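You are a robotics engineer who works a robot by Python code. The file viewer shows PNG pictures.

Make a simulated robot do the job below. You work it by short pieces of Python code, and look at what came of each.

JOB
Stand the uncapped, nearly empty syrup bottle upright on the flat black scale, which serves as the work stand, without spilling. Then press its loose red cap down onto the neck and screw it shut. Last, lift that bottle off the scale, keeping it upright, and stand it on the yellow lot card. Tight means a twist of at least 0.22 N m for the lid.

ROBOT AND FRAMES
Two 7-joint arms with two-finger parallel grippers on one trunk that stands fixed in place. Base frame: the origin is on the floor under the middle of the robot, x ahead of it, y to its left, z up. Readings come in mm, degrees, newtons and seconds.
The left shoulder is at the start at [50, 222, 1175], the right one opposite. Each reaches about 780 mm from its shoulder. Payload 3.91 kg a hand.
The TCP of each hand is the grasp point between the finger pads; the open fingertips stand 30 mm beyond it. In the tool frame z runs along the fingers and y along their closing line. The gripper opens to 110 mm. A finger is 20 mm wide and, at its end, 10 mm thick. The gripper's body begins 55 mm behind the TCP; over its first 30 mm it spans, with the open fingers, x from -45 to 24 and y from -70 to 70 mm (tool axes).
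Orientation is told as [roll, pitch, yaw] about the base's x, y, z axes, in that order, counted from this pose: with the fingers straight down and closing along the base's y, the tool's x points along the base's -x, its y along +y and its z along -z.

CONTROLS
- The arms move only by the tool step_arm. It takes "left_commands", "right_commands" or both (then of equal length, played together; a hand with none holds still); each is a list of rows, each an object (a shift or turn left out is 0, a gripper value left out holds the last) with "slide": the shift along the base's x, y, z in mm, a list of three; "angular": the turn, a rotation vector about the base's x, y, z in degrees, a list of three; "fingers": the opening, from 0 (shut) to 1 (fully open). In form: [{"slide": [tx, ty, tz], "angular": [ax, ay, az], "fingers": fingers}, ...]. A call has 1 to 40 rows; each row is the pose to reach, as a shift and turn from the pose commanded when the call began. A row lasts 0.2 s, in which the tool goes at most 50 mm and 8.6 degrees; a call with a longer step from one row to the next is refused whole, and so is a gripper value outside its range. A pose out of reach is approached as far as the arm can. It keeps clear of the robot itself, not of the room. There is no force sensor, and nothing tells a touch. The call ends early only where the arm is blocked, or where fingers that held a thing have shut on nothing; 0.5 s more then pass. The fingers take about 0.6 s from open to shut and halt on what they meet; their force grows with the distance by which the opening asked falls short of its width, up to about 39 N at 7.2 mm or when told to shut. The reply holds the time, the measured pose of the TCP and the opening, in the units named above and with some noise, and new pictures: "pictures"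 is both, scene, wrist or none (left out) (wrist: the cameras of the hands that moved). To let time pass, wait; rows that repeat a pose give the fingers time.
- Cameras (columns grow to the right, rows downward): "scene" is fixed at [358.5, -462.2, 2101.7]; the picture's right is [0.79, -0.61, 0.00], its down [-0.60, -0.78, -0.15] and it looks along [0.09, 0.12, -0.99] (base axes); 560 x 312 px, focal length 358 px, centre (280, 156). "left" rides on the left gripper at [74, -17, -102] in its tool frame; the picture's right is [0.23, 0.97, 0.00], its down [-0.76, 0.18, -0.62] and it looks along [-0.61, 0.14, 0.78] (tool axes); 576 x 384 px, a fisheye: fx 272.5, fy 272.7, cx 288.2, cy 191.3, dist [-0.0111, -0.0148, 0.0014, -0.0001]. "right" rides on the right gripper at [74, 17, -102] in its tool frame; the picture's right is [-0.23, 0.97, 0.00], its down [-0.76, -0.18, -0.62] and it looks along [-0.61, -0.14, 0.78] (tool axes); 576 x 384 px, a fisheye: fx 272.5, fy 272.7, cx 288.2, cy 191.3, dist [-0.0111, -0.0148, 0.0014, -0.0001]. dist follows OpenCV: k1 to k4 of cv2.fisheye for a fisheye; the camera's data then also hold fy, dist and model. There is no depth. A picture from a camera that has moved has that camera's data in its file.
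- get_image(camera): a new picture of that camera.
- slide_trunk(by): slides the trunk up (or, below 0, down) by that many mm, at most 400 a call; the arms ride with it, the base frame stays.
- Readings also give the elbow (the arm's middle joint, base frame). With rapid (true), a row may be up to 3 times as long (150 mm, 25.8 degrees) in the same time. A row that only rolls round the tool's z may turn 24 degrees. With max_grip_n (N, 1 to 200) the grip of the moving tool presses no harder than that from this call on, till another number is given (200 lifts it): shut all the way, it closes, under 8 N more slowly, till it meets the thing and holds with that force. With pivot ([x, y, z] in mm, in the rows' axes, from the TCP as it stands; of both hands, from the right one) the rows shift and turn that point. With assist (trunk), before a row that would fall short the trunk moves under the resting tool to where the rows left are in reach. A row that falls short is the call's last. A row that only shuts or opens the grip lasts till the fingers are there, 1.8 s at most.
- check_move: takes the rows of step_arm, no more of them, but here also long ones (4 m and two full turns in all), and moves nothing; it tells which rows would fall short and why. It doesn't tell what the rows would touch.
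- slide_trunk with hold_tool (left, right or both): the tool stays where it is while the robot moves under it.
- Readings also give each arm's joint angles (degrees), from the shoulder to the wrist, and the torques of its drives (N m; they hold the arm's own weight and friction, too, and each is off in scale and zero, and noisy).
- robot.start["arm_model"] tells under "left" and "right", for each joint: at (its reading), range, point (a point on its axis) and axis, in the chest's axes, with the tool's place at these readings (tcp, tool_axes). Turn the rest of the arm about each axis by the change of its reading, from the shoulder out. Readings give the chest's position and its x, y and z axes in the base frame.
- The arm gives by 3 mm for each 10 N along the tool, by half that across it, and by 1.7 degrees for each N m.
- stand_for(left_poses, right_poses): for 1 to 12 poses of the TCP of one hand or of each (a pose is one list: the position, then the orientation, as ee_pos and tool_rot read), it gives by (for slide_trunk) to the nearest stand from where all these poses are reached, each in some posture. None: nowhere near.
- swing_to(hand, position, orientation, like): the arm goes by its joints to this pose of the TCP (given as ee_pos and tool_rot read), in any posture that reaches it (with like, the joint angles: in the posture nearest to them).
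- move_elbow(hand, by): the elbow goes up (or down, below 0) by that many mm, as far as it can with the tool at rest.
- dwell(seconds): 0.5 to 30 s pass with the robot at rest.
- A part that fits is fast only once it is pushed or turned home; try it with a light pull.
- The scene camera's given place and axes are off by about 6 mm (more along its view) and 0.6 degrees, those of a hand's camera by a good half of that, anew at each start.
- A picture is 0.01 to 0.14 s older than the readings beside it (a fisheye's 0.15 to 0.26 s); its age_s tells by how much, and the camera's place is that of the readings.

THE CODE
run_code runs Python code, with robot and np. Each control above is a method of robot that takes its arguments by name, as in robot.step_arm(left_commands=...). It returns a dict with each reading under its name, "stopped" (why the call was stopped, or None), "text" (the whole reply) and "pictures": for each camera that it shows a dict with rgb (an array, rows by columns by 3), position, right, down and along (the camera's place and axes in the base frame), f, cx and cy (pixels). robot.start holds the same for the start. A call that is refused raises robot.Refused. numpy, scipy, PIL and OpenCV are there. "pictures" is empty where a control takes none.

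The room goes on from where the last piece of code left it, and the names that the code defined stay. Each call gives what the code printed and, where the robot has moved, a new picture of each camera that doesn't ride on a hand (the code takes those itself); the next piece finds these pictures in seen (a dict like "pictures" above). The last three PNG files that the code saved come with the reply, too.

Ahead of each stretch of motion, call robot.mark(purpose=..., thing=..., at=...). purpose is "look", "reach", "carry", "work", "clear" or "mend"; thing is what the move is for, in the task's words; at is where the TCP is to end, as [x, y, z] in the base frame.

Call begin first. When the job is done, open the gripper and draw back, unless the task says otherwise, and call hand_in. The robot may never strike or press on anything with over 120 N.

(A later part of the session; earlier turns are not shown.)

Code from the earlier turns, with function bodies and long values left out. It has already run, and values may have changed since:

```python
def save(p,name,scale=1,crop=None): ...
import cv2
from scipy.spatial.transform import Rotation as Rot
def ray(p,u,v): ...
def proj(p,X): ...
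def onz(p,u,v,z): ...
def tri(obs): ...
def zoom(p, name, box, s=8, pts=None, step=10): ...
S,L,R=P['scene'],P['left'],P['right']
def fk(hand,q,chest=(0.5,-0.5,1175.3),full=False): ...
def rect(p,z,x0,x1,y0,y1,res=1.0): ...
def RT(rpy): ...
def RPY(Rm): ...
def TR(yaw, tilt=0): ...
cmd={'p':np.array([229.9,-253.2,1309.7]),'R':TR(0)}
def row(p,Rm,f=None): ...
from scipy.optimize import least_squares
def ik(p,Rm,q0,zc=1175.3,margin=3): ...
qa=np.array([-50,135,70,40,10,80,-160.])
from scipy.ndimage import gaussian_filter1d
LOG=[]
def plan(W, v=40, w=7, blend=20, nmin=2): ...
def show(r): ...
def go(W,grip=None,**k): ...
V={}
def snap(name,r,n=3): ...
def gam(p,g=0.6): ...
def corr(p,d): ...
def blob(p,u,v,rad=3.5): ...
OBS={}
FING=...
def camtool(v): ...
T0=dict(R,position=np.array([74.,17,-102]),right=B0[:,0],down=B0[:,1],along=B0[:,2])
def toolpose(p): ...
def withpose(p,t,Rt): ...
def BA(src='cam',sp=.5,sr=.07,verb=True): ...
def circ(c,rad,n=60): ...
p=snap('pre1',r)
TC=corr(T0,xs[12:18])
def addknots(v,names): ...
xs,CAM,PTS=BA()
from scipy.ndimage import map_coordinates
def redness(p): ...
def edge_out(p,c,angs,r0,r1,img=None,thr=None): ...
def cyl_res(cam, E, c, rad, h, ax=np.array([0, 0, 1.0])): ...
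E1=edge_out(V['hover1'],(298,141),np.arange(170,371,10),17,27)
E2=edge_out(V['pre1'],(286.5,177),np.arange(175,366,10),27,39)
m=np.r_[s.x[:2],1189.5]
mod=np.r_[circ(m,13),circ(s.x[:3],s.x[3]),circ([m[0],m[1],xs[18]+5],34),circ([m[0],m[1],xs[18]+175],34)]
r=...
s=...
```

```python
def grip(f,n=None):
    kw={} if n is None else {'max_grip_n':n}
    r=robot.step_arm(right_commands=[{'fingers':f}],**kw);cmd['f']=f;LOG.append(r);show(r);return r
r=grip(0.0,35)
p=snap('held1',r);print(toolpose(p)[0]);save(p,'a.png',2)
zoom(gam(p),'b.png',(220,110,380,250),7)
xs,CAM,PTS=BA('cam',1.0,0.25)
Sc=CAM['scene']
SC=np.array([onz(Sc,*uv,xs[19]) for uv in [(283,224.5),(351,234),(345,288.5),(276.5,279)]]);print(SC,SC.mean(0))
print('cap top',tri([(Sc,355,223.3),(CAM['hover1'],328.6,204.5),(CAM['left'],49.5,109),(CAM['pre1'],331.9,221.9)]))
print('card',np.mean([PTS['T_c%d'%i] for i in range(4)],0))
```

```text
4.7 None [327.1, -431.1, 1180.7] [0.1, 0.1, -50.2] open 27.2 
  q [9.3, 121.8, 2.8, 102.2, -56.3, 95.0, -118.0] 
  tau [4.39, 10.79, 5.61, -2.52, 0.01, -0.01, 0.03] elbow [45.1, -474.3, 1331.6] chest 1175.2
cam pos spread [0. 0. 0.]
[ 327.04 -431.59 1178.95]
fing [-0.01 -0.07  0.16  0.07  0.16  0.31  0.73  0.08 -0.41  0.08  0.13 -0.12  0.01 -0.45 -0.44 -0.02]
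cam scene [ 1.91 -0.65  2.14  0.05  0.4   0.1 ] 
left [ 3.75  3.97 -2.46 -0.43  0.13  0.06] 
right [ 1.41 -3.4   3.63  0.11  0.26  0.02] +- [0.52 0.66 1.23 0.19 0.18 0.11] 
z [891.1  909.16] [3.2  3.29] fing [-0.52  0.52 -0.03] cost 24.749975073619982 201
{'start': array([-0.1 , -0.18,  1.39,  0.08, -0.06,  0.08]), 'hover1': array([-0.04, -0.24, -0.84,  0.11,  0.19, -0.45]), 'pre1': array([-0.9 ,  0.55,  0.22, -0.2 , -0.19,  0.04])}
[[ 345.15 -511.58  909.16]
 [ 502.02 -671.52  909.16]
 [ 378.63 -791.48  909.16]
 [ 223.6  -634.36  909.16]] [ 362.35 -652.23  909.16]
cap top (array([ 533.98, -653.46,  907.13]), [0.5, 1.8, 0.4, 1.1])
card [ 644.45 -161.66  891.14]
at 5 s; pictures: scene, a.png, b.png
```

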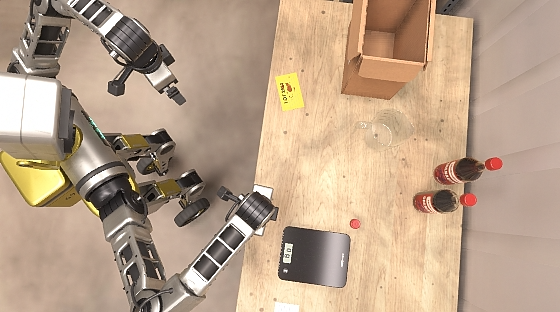

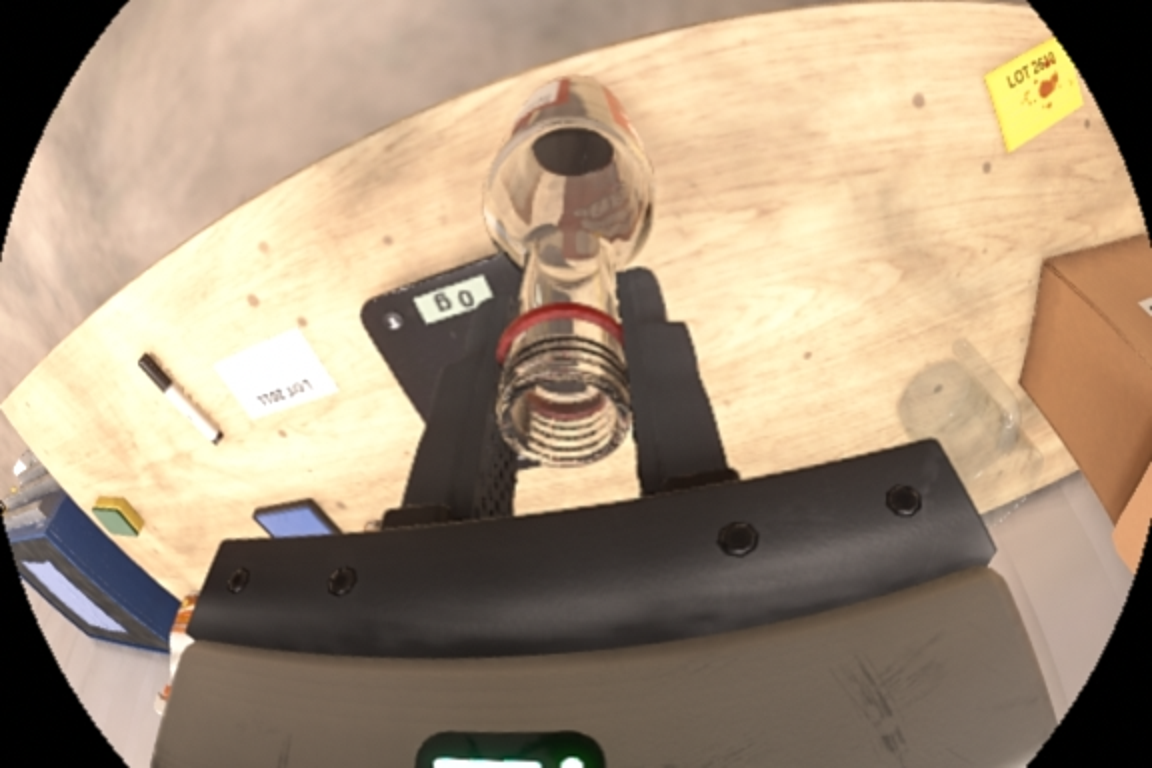

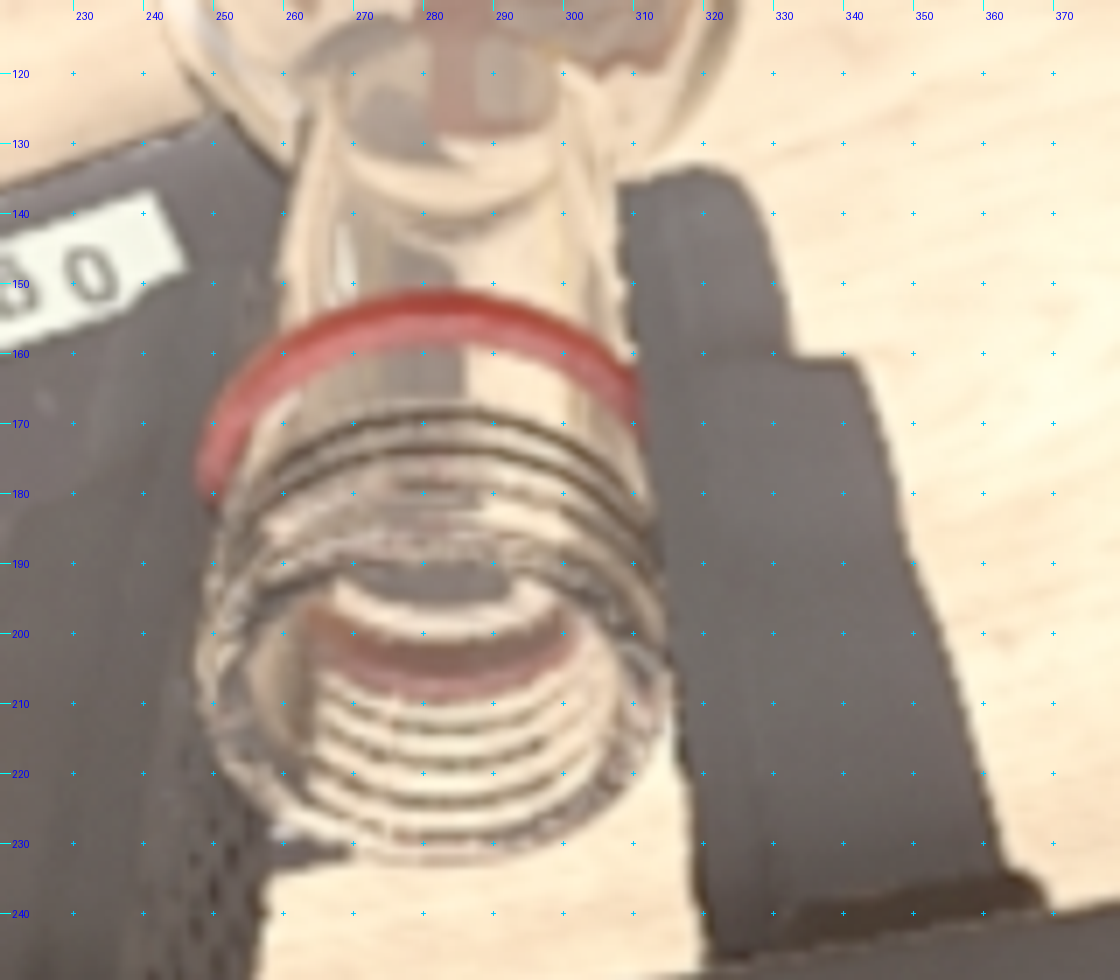

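```python
def go2(segs,grip=None,check=False):
    # several (W,kwargs) stretches in one call
    c0=dict(cmd);rows=[]
    for W,k in segs:
        rs,end=plan(W,**k)
        for x in rs:
            Rm=Rot.from_rotvec(x['angular'],degrees=True).as_matrix()@cmd['R']
            rows.append({'slide':(cmd['p']+x['slide']-c0['p']).tolist(),'angular':Rot.from_matrix(Rm@c0['R'].T).as_rotvec(degrees=True).tolist(),'fingers':x['fingers']})
        cmd['p'],cmd['R'],cmd['f']=end
    c1=dict(cmd);cmd.update(c0)
    t=robot.check_move(right_commands=rows)['text'];print(len(rows),t)
    if check or 'every row' not in t: return None
    r=robot.step_arm(right_commands=rows,**({} if grip is None else {'max_grip_n':grip}))
    cmd.update(c1);LOG.append(r);show(r)
    if r['stopped']:print(r['text'])
    return r
robot.mark(purpose='carry',thing='uncapped syrup bottle onto the black scale',at=[355,-647,1198])
r=go2([([([328.2,-432.1,1228],TR(-50)),([355,-647,1228],TR(-55)),([355,-647,1197.8],TR(-55))],dict(v=22,blend=16))])
if r:
    p=snap('set1',r);print(toolpose(p)[0]);save(p,'a.png',2)
    pl=robot.get_image(camera='left')['pictures']['left'];zoom(pl,'b.png',(0,0,130,130),7)
```

```text
16 every row is in reach
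8.4 None [354.6, -647.8, 1198.7] [-0.1, -0.1, -55.0] open 27.2 
  q [-25.0, 123.4, 11.0, 40.0, -57.6, 101.9, -160.9] 
  tau [7.54, 14.68, 4.6, -2.97, 0.28, 0.25, -0.05] elbow [136.2, -468.8, 1320.2] chest 1175.3
cam pos spread [0. 0. 0.]
[ 355.08 -648.83 1197.69]
at 8 s; pictures: scene, a.png, b.png
```

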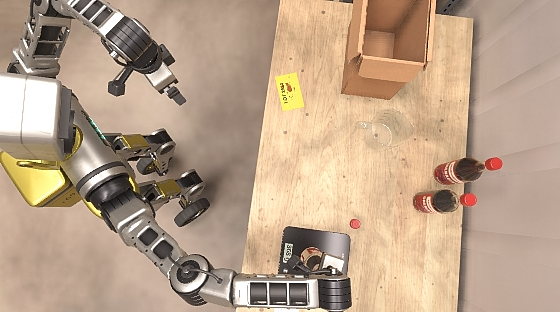

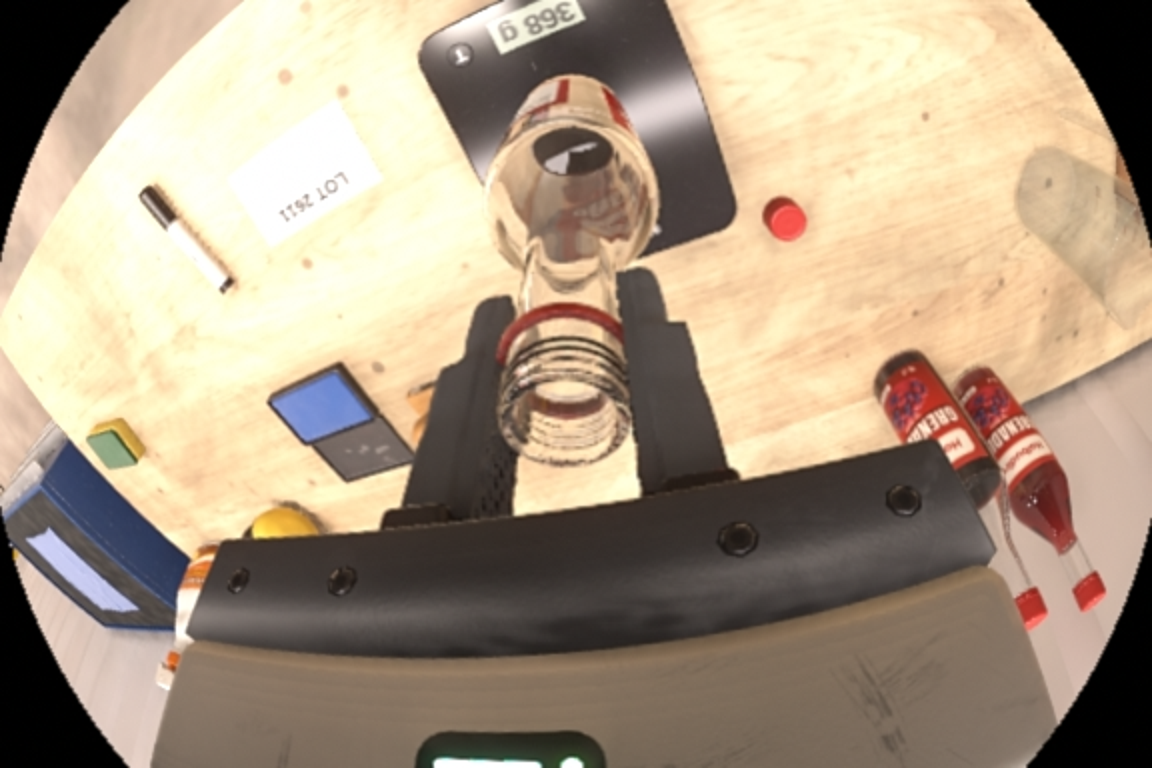

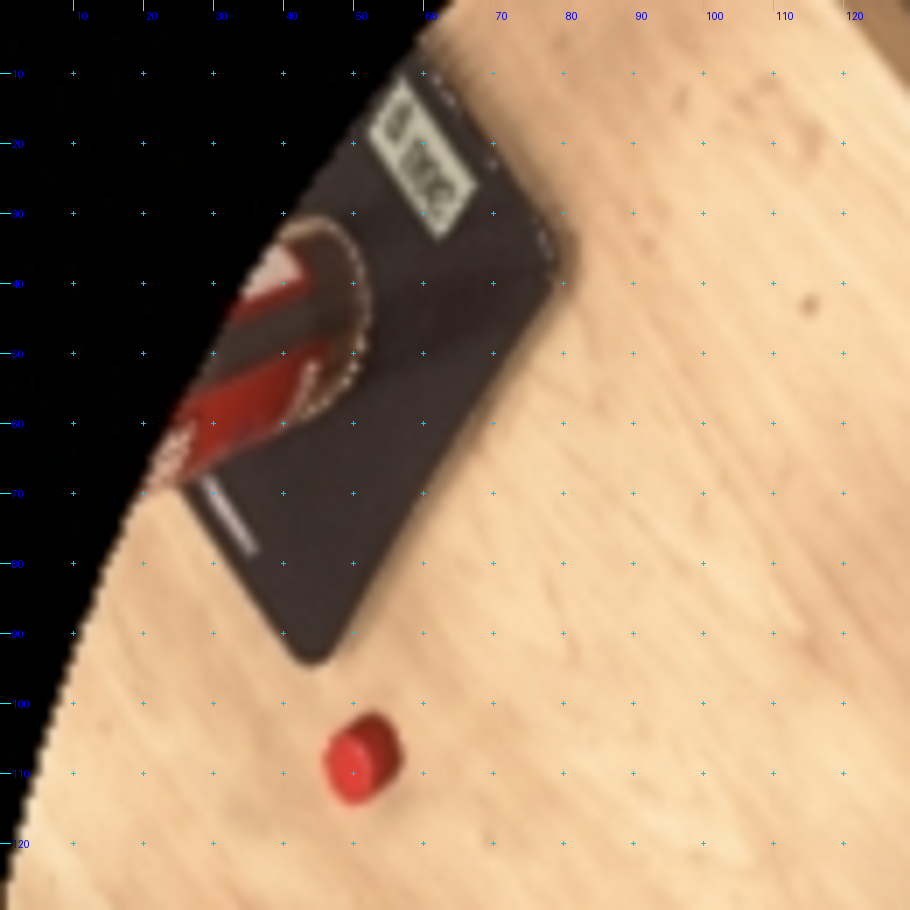

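```python
robot.mark(purpose='clear',thing='syrup bottle on the scale',at=[355,-647,1198])
r=grip(0.5)
p=snap('rel1',r);print(toolpose(p)[0]);save(p,'a.png',2)
c=corr(p,xs[12:18])
zoom(p,'b.png',(100,0,480,240),4,pts=proj(c,np.array(list(PTS.values()))),step=20)
capc=np.array([534,-654,900.])
for zc in(1175,1120,1080):
  for tilt in(25,30,35,40):
    Rm=TR(-48,tilt);p_=capc-Rm[:,2]*20
    print(zc,tilt,ik(p_,Rm,qa,zc))
```

```text
9.0 None [353.2, -645.4, 1196.7] [-0.1, -0.1, -55.0] open 54.9 
  q [-24.5, 123.1, 10.8, 40.7, -57.8, 101.7, -160.5] 
  tau [7.35, 12.76, 3.51, -2.36, 0.07, -0.08, 0.03] elbow [139.0, -468.8, 1317.1] chest 1175.3
cam pos spread [0. 0. 0.]
[ 355.19 -647.57 1197.2 ]
1175 25 (array([ -63.,  132.,   -0.,   57.,  -40.,   27., -151.]), 26.2)
1175 30 (array([ -63.,  132.,   -0.,   59.,  -48.,   23., -142.]), 19.3)
1175 35 (array([ -63.,  132.,   -0.,   62.,  -62.,   19., -129.]), 13.8)
1175 40 (array([ -63.,  132.,   -0.,   65.,  -84.,   16., -107.]), 10.2)
1120 25 (array([ -63.,  135.,   -0.,   47.,  -31.,   40., -158.]), 5.4)
1120 30 (array([ -62.,  129.,   12.,   51.,  -55.,   38., -145.]), 0.0)
1120 35 (array([ -58.,  128.,    8.,   58.,  -66.,   31., -134.]), 0.0)
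1120 40 (array([ -56.,  132.,   -2.,   64.,  -72.,   22., -121.]), 0.0)
1080 25 (array([ -62.,  129.,   18.,   43.,  -52.,   51., -154.]), 0.0)
1080 30 (array([ -56.,  128.,   14.,   52.,  -60.,   44., -145.]), 0.0)
1080 35 (array([ -52.,  126.,   12.,   59.,  -71.,   38., -135.]), 0.0)
1080 40 (array([ -50.,  123.,   14.,   65.,  -88.,   36., -122.]), 0.0)
at 9 s; pictures: scene, a.png, b.png
```

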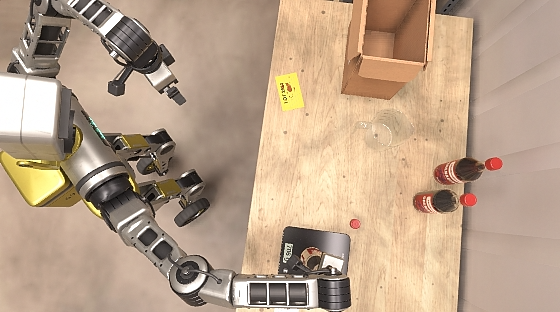

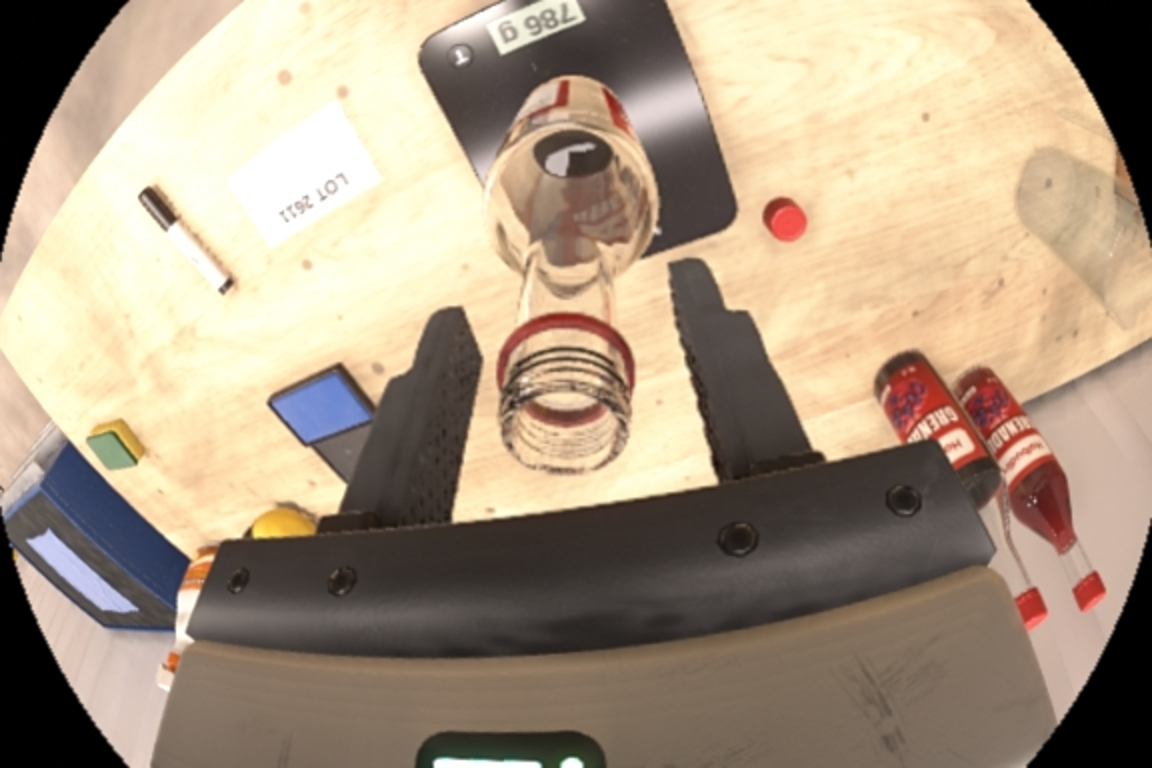

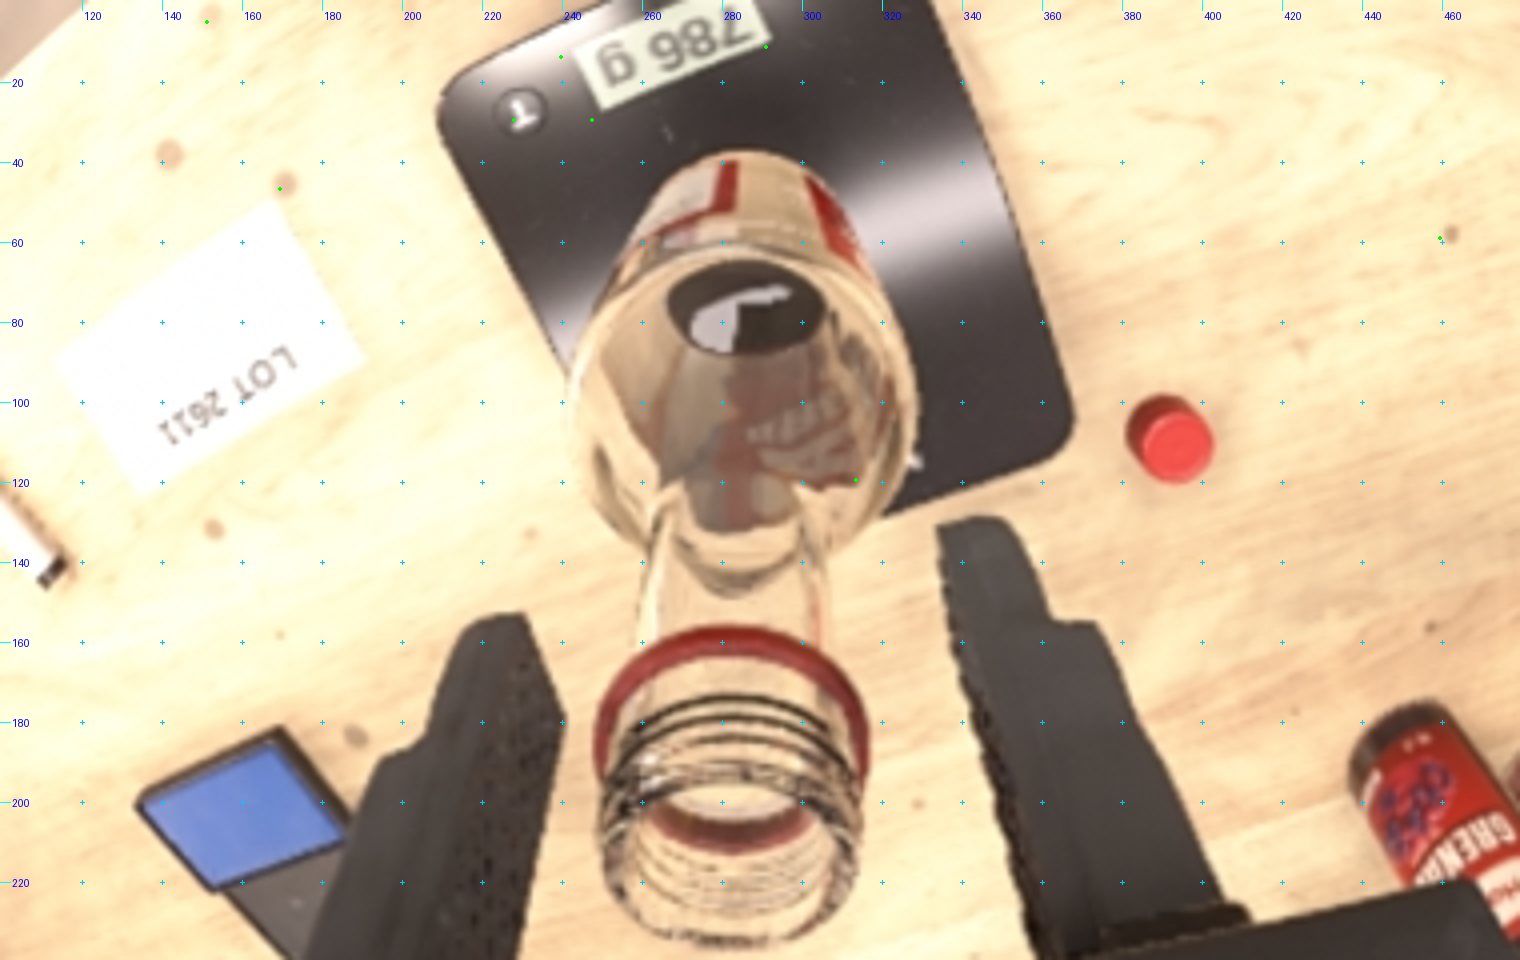

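```python
old=V['rel1']
p=snap('rel1',r);print(toolpose(p)[0])
for q in(old,p):
    E=edge_out(q,(282,186),np.arange(180,361,30),27,39);print(E.ravel())
def addk(v,d):
    for n,uv in d.items(): OBS.setdefault(n,{})[v]=blob(V[v],*uv,rad=4.5)
addk('rel1',{'T_k1':(462.3,58),'T_k7':(170.8,45.3),'T_k9':(141.7,38),'T_k10':(152.8,131.6),'T_k11':(232,132.8)})
c=corr(p,xs[12:18])
for n in('T_k9','T_k10','T_k11'):
    X=onz(c,*(np.array(OBS[n]['rel1'])+[-1.5,1.2]),891);PTS[n]=X
    for v in('scene','start','hover1','pre1'):
        uv=proj(CAM[v],X)[0]
        try: print(n,v,uv,blob(V[v],*uv))
        except Exception as e: print(n,v,uv,'out')
zoom(p,'a.png',(200,0,420,130),7)
save(p,'b.png',2)
```

```text
cam pos spread [0. 0. 0.]
[ 355.19 -647.57 1197.2 ]
[247.7  186.   253.33 169.45 266.55 159.24 282.   155.8  297.65 158.89 310.75 169.4  317.8  186.  ]
[247.8  186.   253.51 169.55 266.4  158.98 282.   156.1  297.5  159.15 310.75 169.4  317.9  186.  ]
T_k9 scene [260.84 309.59] out
T_k9 start [90.12 74.59] (90.41, 75.09)
T_k9 hover1 [145.84 137.83] (146.34, 137.89)
T_k9 pre1 [127.06 149.03] (127.46, 149.24)
T_k10 scene [304.35 341.53] out
T_k10 start [ 61.03 116.7 ] (61.6, 116.23)
T_k10 hover1 [154.78 200.73] (155.01, 200.08)
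T_k10 pre1 [141.63 215.71] (141.57, 215.39)
T_k11 scene [330.01 301.38] (329.88, 301.66)
T_k11 start [ 93.24 155.52] (93.13, 156.09)
T_k11 hover1 [213.18 209.56] (210.0, 209.84)
T_k11 pre1 [204.26 225.58] (200.57, 232.63)
at 9 s; pictures: a.png, b.png
```

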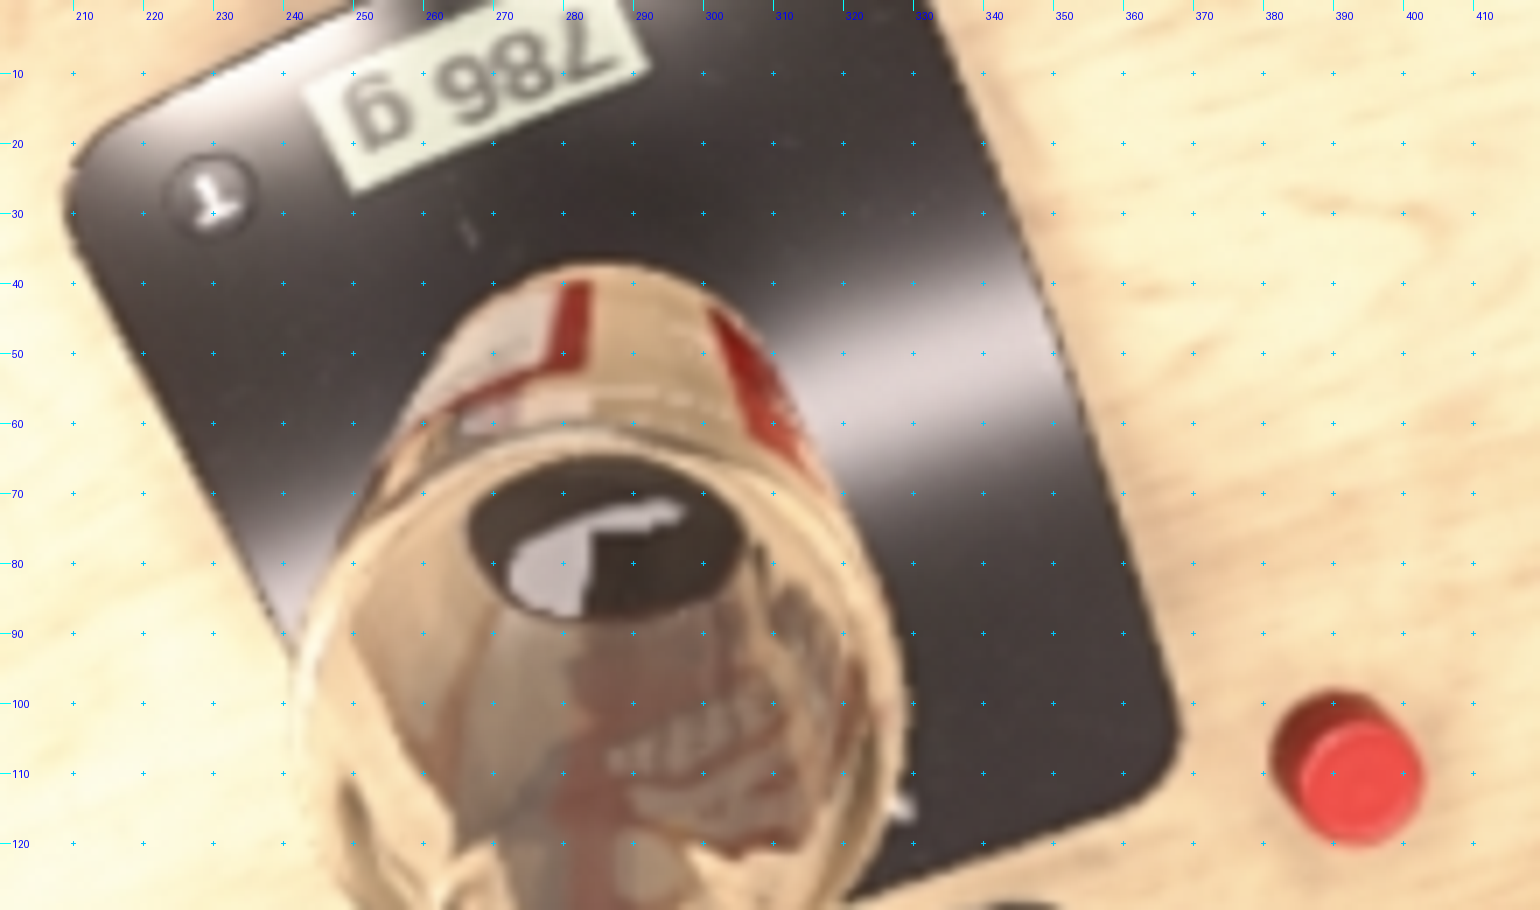

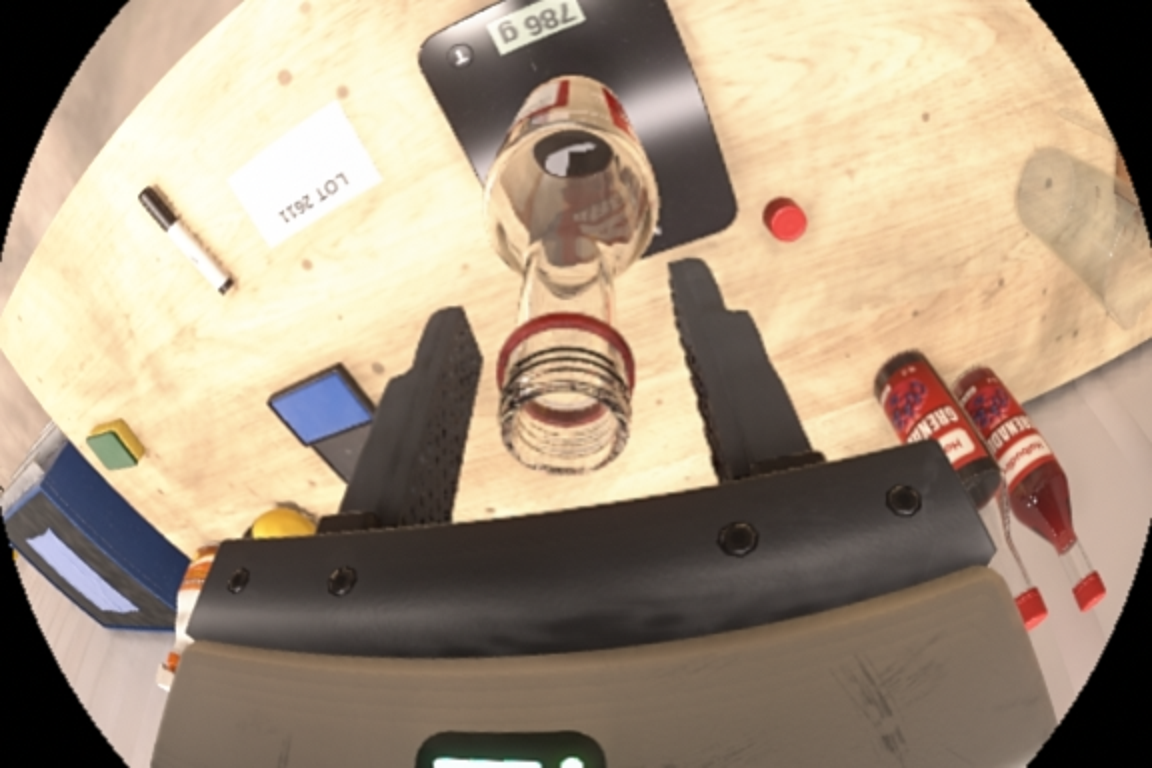

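```python
OBS['T_k9'].update({'start':(90.41,75.09),'hover1':(146.34,137.89),'pre1':(127.46,149.24)})
OBS['T_k10'].update({'start':(61.6,116.23),'hover1':(155.01,200.08),'pre1':(141.57,215.39)})
OBS['T_k11'].update({'scene':(329.88,301.66),'start':(93.13,156.09)})
OBS['S_d1']['rel1']=(292.8,9.5);OBS['S_d2']['rel1']=(249.8,27.5);OBS['S_d3']['rel1']=(242.3,12.2);OBS['S_btn']['rel1']=(229.9,28.3)
FING+=[('rel1',54.9,1,1,(333.3,130.7)),('rel1',54.9,1,-1,(230.7,152.5)),('rel1',54.9,-1,-1,(241.2,179))]
# knot under the jug, and others on the far side
c=corr(V['rel1'],xs[12:18])
for n,uv in {'T_k12':(523.5,91.5),'T_k13':(457,156.3),'T_k14':(500,141),'T_k15':(329,200.3)}.items():
    b=blob(V['rel1'],*uv);X=onz(c,b[0]-2.5,b[1]+1,891);s_=proj(CAM['scene'],X)[0]
    try:
        bs=blob(S,*s_,rad=3);print(n,b,s_,bs)
        if np.hypot(*(s_-bs))<2: OBS[n]={'rel1':b,'scene':bs};PTS[n]=X
    except Exception: print(n,'out')
xs,CAM,PTS=BA('cam',1.0,0.25)
def capedges(p,c,r0,r1,angs=np.arange(0,360,15)): return edge_out(p,c,angs,r0,r1,img=-p['rgb'][...,1].astype(float))
CE={'rel1':capedges(V['rel1'],(392,109),7,15),'pre1':capedges(V['pre1'],(331.5,218.5),5,12),'hover1':capedges(V['hover1'],(328.5,202.5),4,11),'scene':capedges(S,(354.6,223.3),3,8),'left':capedges(L,(51.3,107.8),3,9)}
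s=least_squares(lambda x:np.concatenate([cyl_res(CAM[v],E,x[:3],x[3],x[4]) for v,E in CE.items()]),[534,-654,908,16,17],loss='soft_l1');print('cap',s.x,s.fun.std())
capfit=s.x
E3=edge_out(V['rel1'],(282,186),np.arange(175,366,10),27,39)
for z in(1184,1188,1192):
    s=least_squares(lambda x:cyl_res(CAM['rel1'],E3,np.r_[x[:2],z],x[2],3.5),[356,-650,16]);print('ring',z,s.x,s.fun.std())
```

```text
T_k12 (523.75, 91.37) [375.54 134.93] (375.82, 134.89)
T_k13 (457.56, 156.44) [400.45 192.36] (400.53, 192.59)
T_k14 (499.97, 141.1) [402.85 159.03] (403.19, 159.14)
T_k15 (329.02, 200.65) [394.94 277.48] (394.83, 277.49)
fing [-0.04 -0.07  0.07 -0.09  0.15  0.39  0.69 -0.02 -0.36  0.14  0.15 -0.24 -0.08 -0.42 -0.33  0.02 -0.09  0.18 -0.06 -0.37  0.27  0.33]
cam scene [ 2.34 -0.85  5.59  0.06  0.34  0.  ] 
left [ 3.35  4.21 -2.5  -0.42  0.12 -0.05] 
right [ 1.46 -3.52  3.26  0.04  0.25  0.01] +- [0.44 0.61 1.08 0.16 0.16 0.1 ] 
z [894.45 912.5 ] [2.51 2.48] fing [-0.55  0.66 -0.04] cost 34.08384935017841 270
{'start': array([-0.03,  0.09,  1.81,  0.07, -0.03, -0.01]), 'hover1': array([ 0.3 , -0.28, -1.37,  0.1 ,  0.27, -0.5 ]), 'pre1': array([-0.95,  0.76, -0.44, -0.2 , -0.07,  0.02]), 'rel1': array([-0.64, -0.28,  0.96, -0.1 , -0.23,  0.04])}
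cap [ 533.82 -651.    912.07   15.71   17.73] 0.3130590288462057
ring 1184 [ 356.56 -657.67   17.78] 0.27467638011017204
ring 1188 [ 355.52 -654.77   17.14] 0.27319122253042016
ring 1192 [ 354.47 -651.87   16.5 ] 0.2716917868311862
at 9 s; pictures: none, as the robot has not moved
```

```python
bot=np.array([355,-653.])
def seg_d(a,b):
    t=np.linspace(0,1,50)[:,None];P_=a+(b-a)*t;d=np.linalg.norm(P_[:,:2]-bot,axis=1);i=d.argmin();return round(d[i]),round(P_[i,2])
capc=np.array([534,-651,904.])
for zc in(1110,1090,1070):
  for yw,tilt in((-52,24),(-52,27),(-52,30)):
    Rm=TR(yw,tilt);p_=capc-Rm[:,2]*22
    q,e=ik(p_,Rm,np.array([-50,123,11,41,-58,60,-150.]),zc);pts=fk('right',q,(0.5,-0.5,zc),True)[2]
    print(zc,yw,tilt,q,e,'elbow',pts[3],'wrist',pts[5],seg_d(pts[3],pts[5]))
Rm=TR(-52,27)
go2([([([355,-647,1255],TR(-55,3)),([440,-645,1255],TR(-53,15)),([513,-625,1195],Rm),([515,-627,1070],Rm)],dict(v=38,blend=25))],check=True)
```

```text
1110 -52 24 [ -63.  136.   -0.   44.  -31.   45. -154.] 2.5 elbow [ 250.28 -429.43 1189.38] wrist [ 476.27 -583.03 1096.2 ] (126, 1117)
1110 -52 27 [ -62.  133.    8.   48.  -46.   43. -146.] 0.0 elbow [ 240.75 -438.45 1188.76] wrist [ 477.07 -571.25 1089.43] (131, 1114)
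1110 -52 30 [ -59.  131.    9.   53.  -57.   40. -139.] 0.0 elbow [ 230.   -445.25 1194.85] wrist [ 469.41 -565.77 1087.57] (129, 1114)
1090 -52 24 [ -62.  134.    8.   42.  -41.   50. -152.] 0.0 elbow [ 244.05 -434.84 1170.52] wrist [ 481.94 -581.27 1097.6 ] (128, 1115)
1090 -52 27 [ -59.  130.   13.   48.  -54.   47. -145.] 0.0 elbow [ 227.41 -447.78 1173.6 ] wrist [ 472.11 -577.82 1092.6 ] (121, 1112)
1090 -52 30 [ -57.  129.   12.   53.  -61.   44. -139.] 0.0 elbow [ 220.89 -451.36 1177.36] wrist [ 466.46 -569.99 1082.66] (123, 1106)
1070 -52 24 [ -61.  130.   21.   41.  -55.   56. -149.] 0.0 elbow [ 231.61 -446.07 1149.08] wrist [ 481.61 -582.62 1102.14] (122, 1115)
1070 -52 27 [ -57.  129.   16.   48.  -57.   51. -144.] 0.0 elbow [ 221.58 -450.51 1158.22] wrist [ 472.23 -577.06 1091.06] (121, 1108)
1070 -52 30 [ -54.  129.   13.   53.  -61.   46. -139.] 0.0 elbow [ 216.25 -451.14 1166.38] wrist [ 468.3  -567.43 1087.01] (125, 1106)
12 every row is in reach
at 9 s; pictures: scene
```

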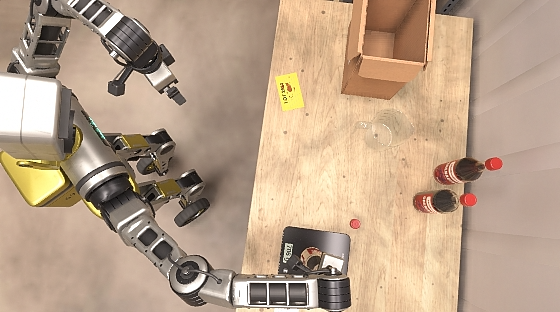

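```python
Rc=TR(-52,27)
robot.mark(purpose='reach',thing='loose red cap',at=[529,-645,930])
r=go2([([([355,-647,1257],TR(-55,3)),([440,-645,1257],TR(-53,15)),([520,-632,1195],Rc),([524,-638,1075],Rc)],dict(v=36,blend=22))])
if r:
    p=snap('mid2',r);print(toolpose(p)[0]);save(p,'a.png',2)
    pl=robot.get_image(camera='left')['pictures']['left'];zoom(pl,'b.png',(0,0,200,260),4,step=20)
```

```text
13 every row is in reach
12.0 None [524.0, -638.5, 1073.1] [0.4, -27.0, -52.4] open 54.9 
  q [-50.3, 130.4, 13.6, 48.5, -57.1, 55.2, -145.1] 
  tau [10.49, 8.05, 3.72, -4.01, -0.13, -0.49, -0.02] elbow [214.0, -445.2, 1285.9] chest 1175.3
cam pos spread [0. 0. 0.]
[ 523.51 -640.25 1073.23]
at 12 s; pictures: scene, a.png, b.png
```

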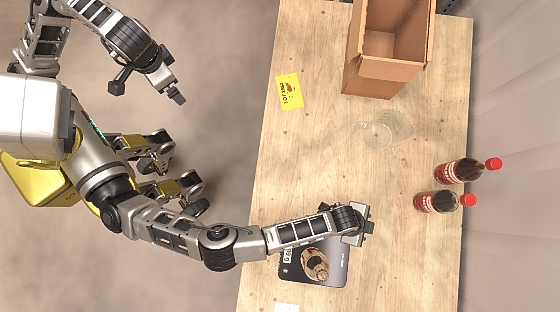

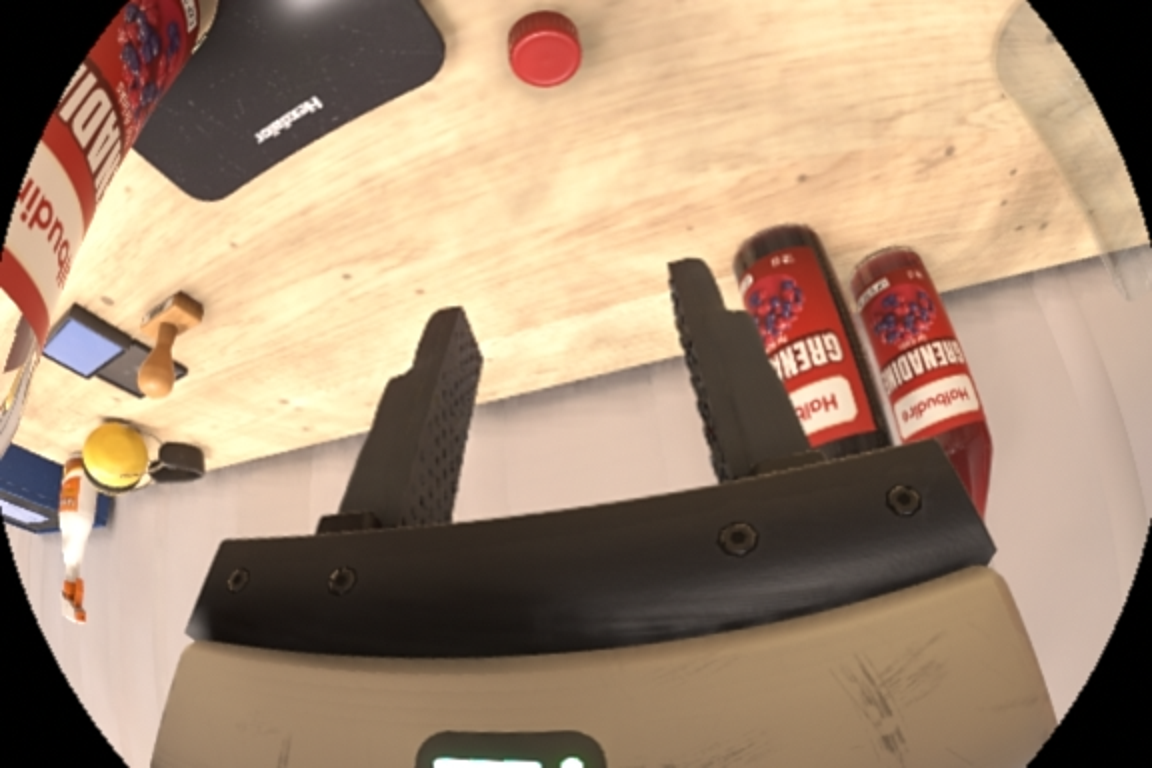

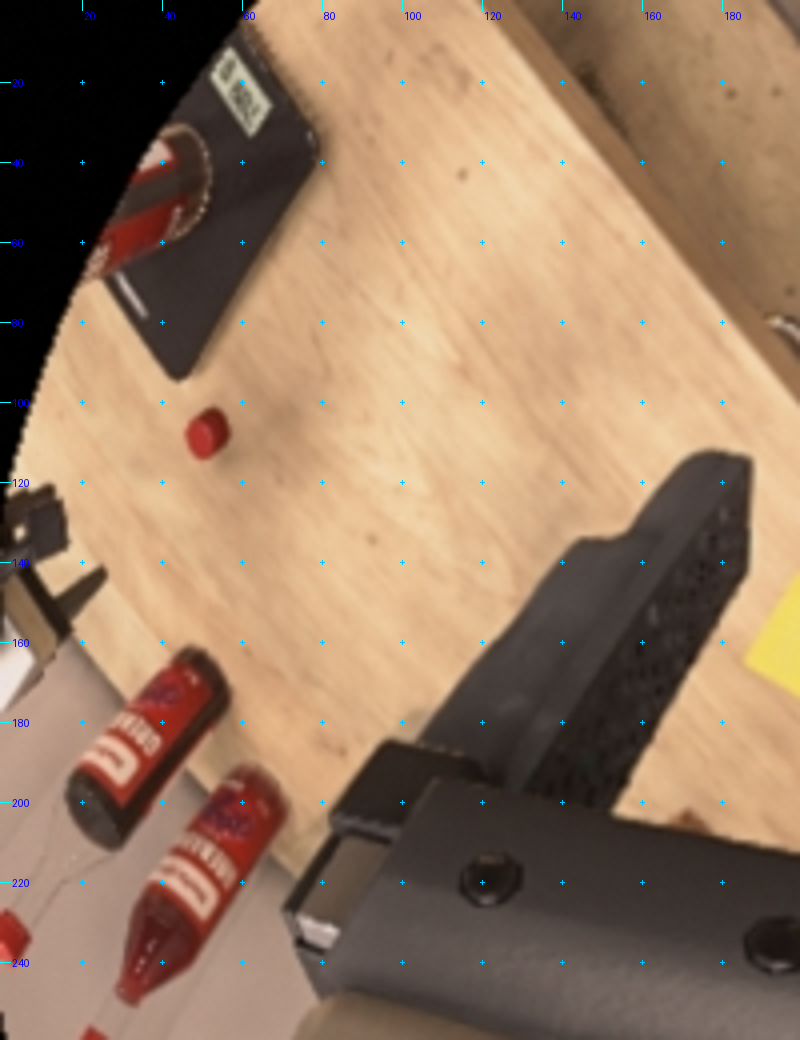

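```python
def avg(cam,n=5):
    ps=[robot.get_image(camera=cam)['pictures'][cam] for _ in range(n)]
    p=dict(ps[-1]);p['rgb']=np.mean([q['rgb'].astype(float) for q in ps],0).round().astype(np.uint8);return p
S2=avg('scene');zoom(S2,'c.png',(275,225,365,305),12,step=5)
r=robot.slide_trunk(by=-100);cmd['p']=cmd['p']+[0,0,-100];LOG.append(r);show(r)
p=snap('hover2',r);print(toolpose(p)[0]);save(p,'a.png',2)
```

```text
13.7 None [523.6, -638.1, 975.4] [0.3, -27.1, -52.2] open 54.9 
  q [-50.2, 130.1, 14.6, 48.7, -58.2, 55.7, -144.8] 
  tau [10.23, 8.42, 3.32, -3.71, -0.16, -0.52, 0.05] elbow [210.1, -447.6, 1183.7] chest 1074.6
cam pos spread [0. 0. 0.]
[ 522.31 -639.25  975.37]
at 14 s; pictures: scene, c.png, a.png
```

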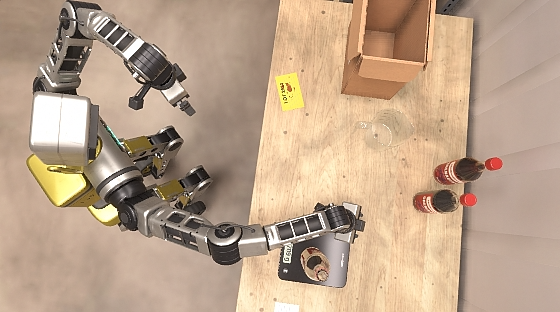

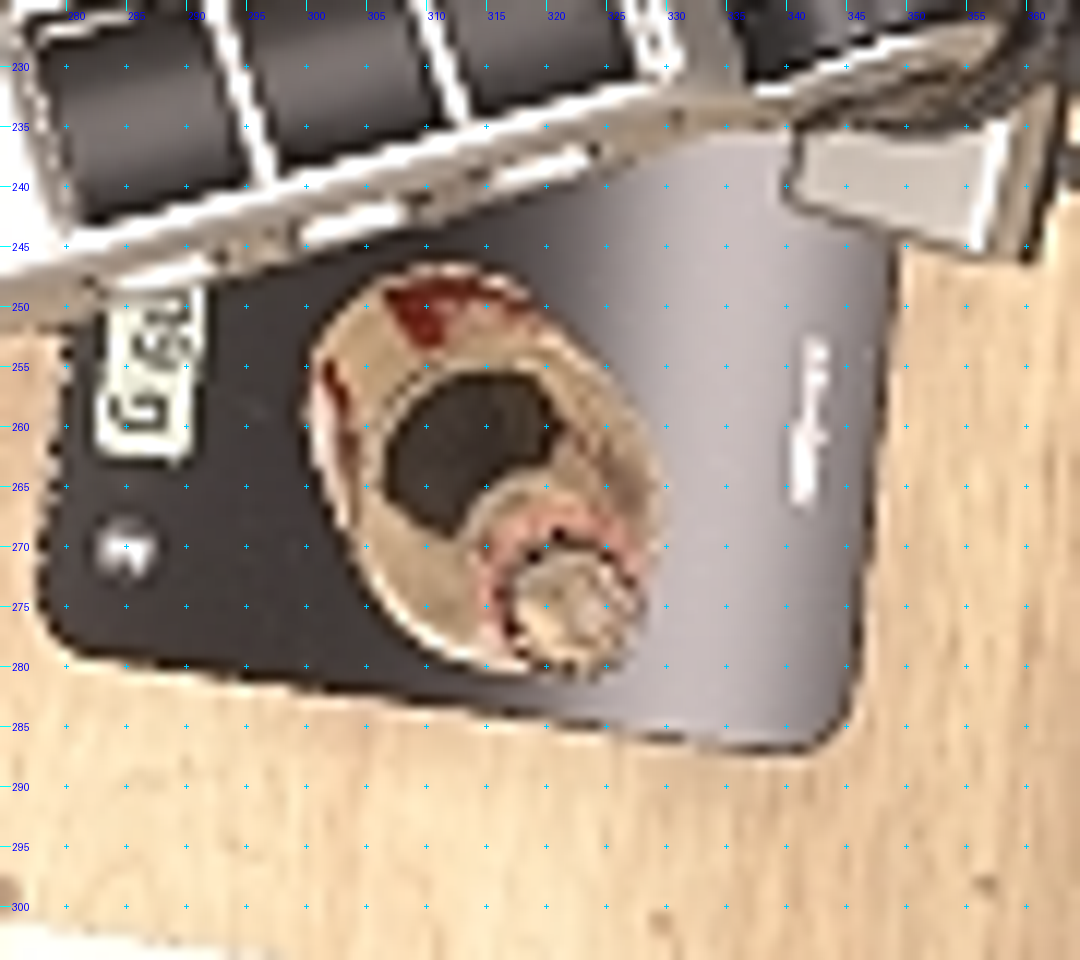

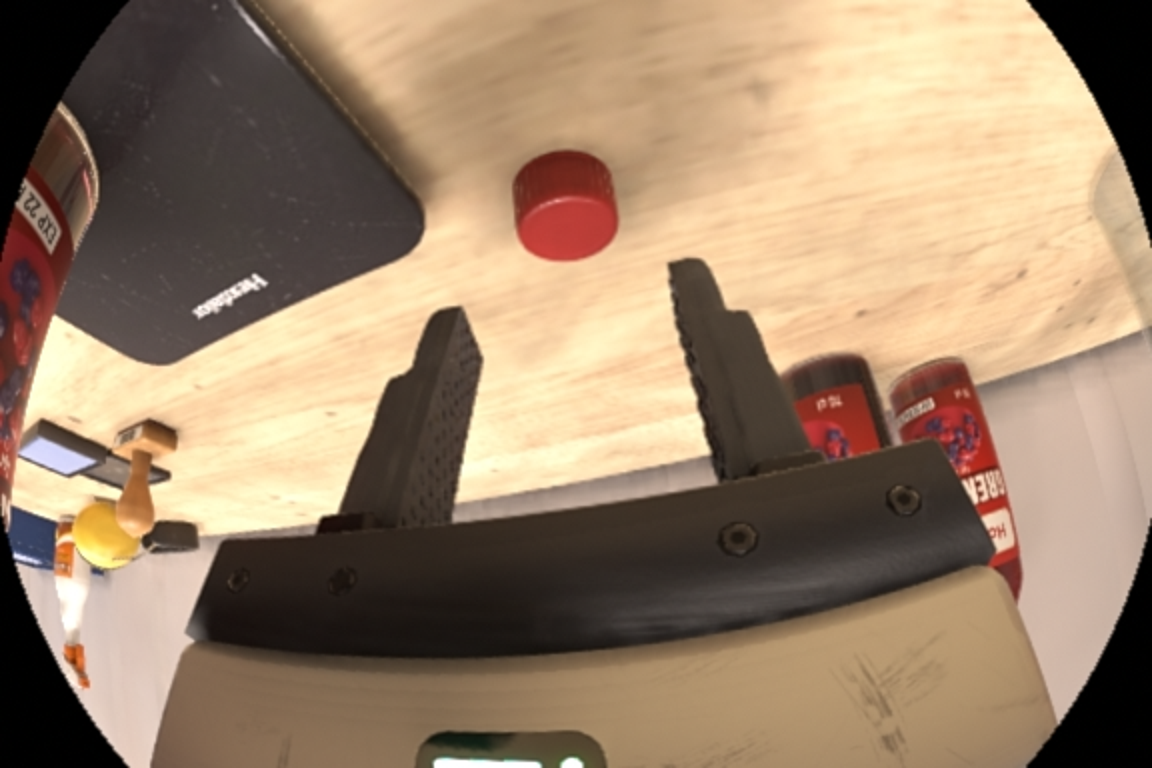

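```python
def rectpatch(c,X,half,res):
    g=np.arange(-half,half+1e-6,res);A,B=np.meshgrid(g,g)
    uv=proj(c,np.stack([X[0]+A.ravel(),X[1]+B.ravel(),np.full(A.size,X[2])],1)).astype(np.float32)
    return cv2.remap(c['rgb'].astype(np.float32).mean(2),uv[:,0].reshape(A.shape),uv[:,1].reshape(A.shape),cv2.INTER_CUBIC)
for v,nm in(('mid2','a.png'),('hover2','b.png')):
    c=corr(V[v],xs[12:18])
    for n in('T_k13','T_k14','T_k15','T_k11','T_k1','S_logo'):
        uv=proj(c,PTS[n])[0]
        try: print(v,n,uv,blob(V[v],*uv,rad=4))
        except Exception: pass
    zoom(V[v],nm,(20,0,540,250),3,pts=proj(c,np.r_[np.array(list(PTS.values())),circ(capfit[:3],capfit[3],30),circ(capfit[:3]-[0,0,capfit[4]],capfit[3],30)]),step=20)
```

```text
mid2 T_k13 [400.73  89.3 ] (401.0, 88.89)
mid2 T_k14 [473.52  75.81] (474.3, 75.32)
mid2 T_k15 [208.87 146.11] (209.52, 145.44)
mid2 T_k11 [63.4  95.62] (63.68, 94.58)
mid2 T_k1 [419.05 -57.84] (422.3, -48.84)
mid2 S_logo [142.68  59.42] (137.69, 53.25)
hover2 T_k13 [428.34 153.79] (430.33, 156.33)
hover2 T_k14 [507.09 134.81] (510.17, 136.73)
hover2 T_k15 [206.97 209.22] (208.56, 210.99)
hover2 T_k11 [ 36.1  164.43] (40.49, 155.43)
hover2 T_k1 [490.23  -9.34] (494.41, -2.26)
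hover2 S_logo [115.36 142.85] (116.71, 139.33)
at 14 s; pictures: a.png, b.png
```

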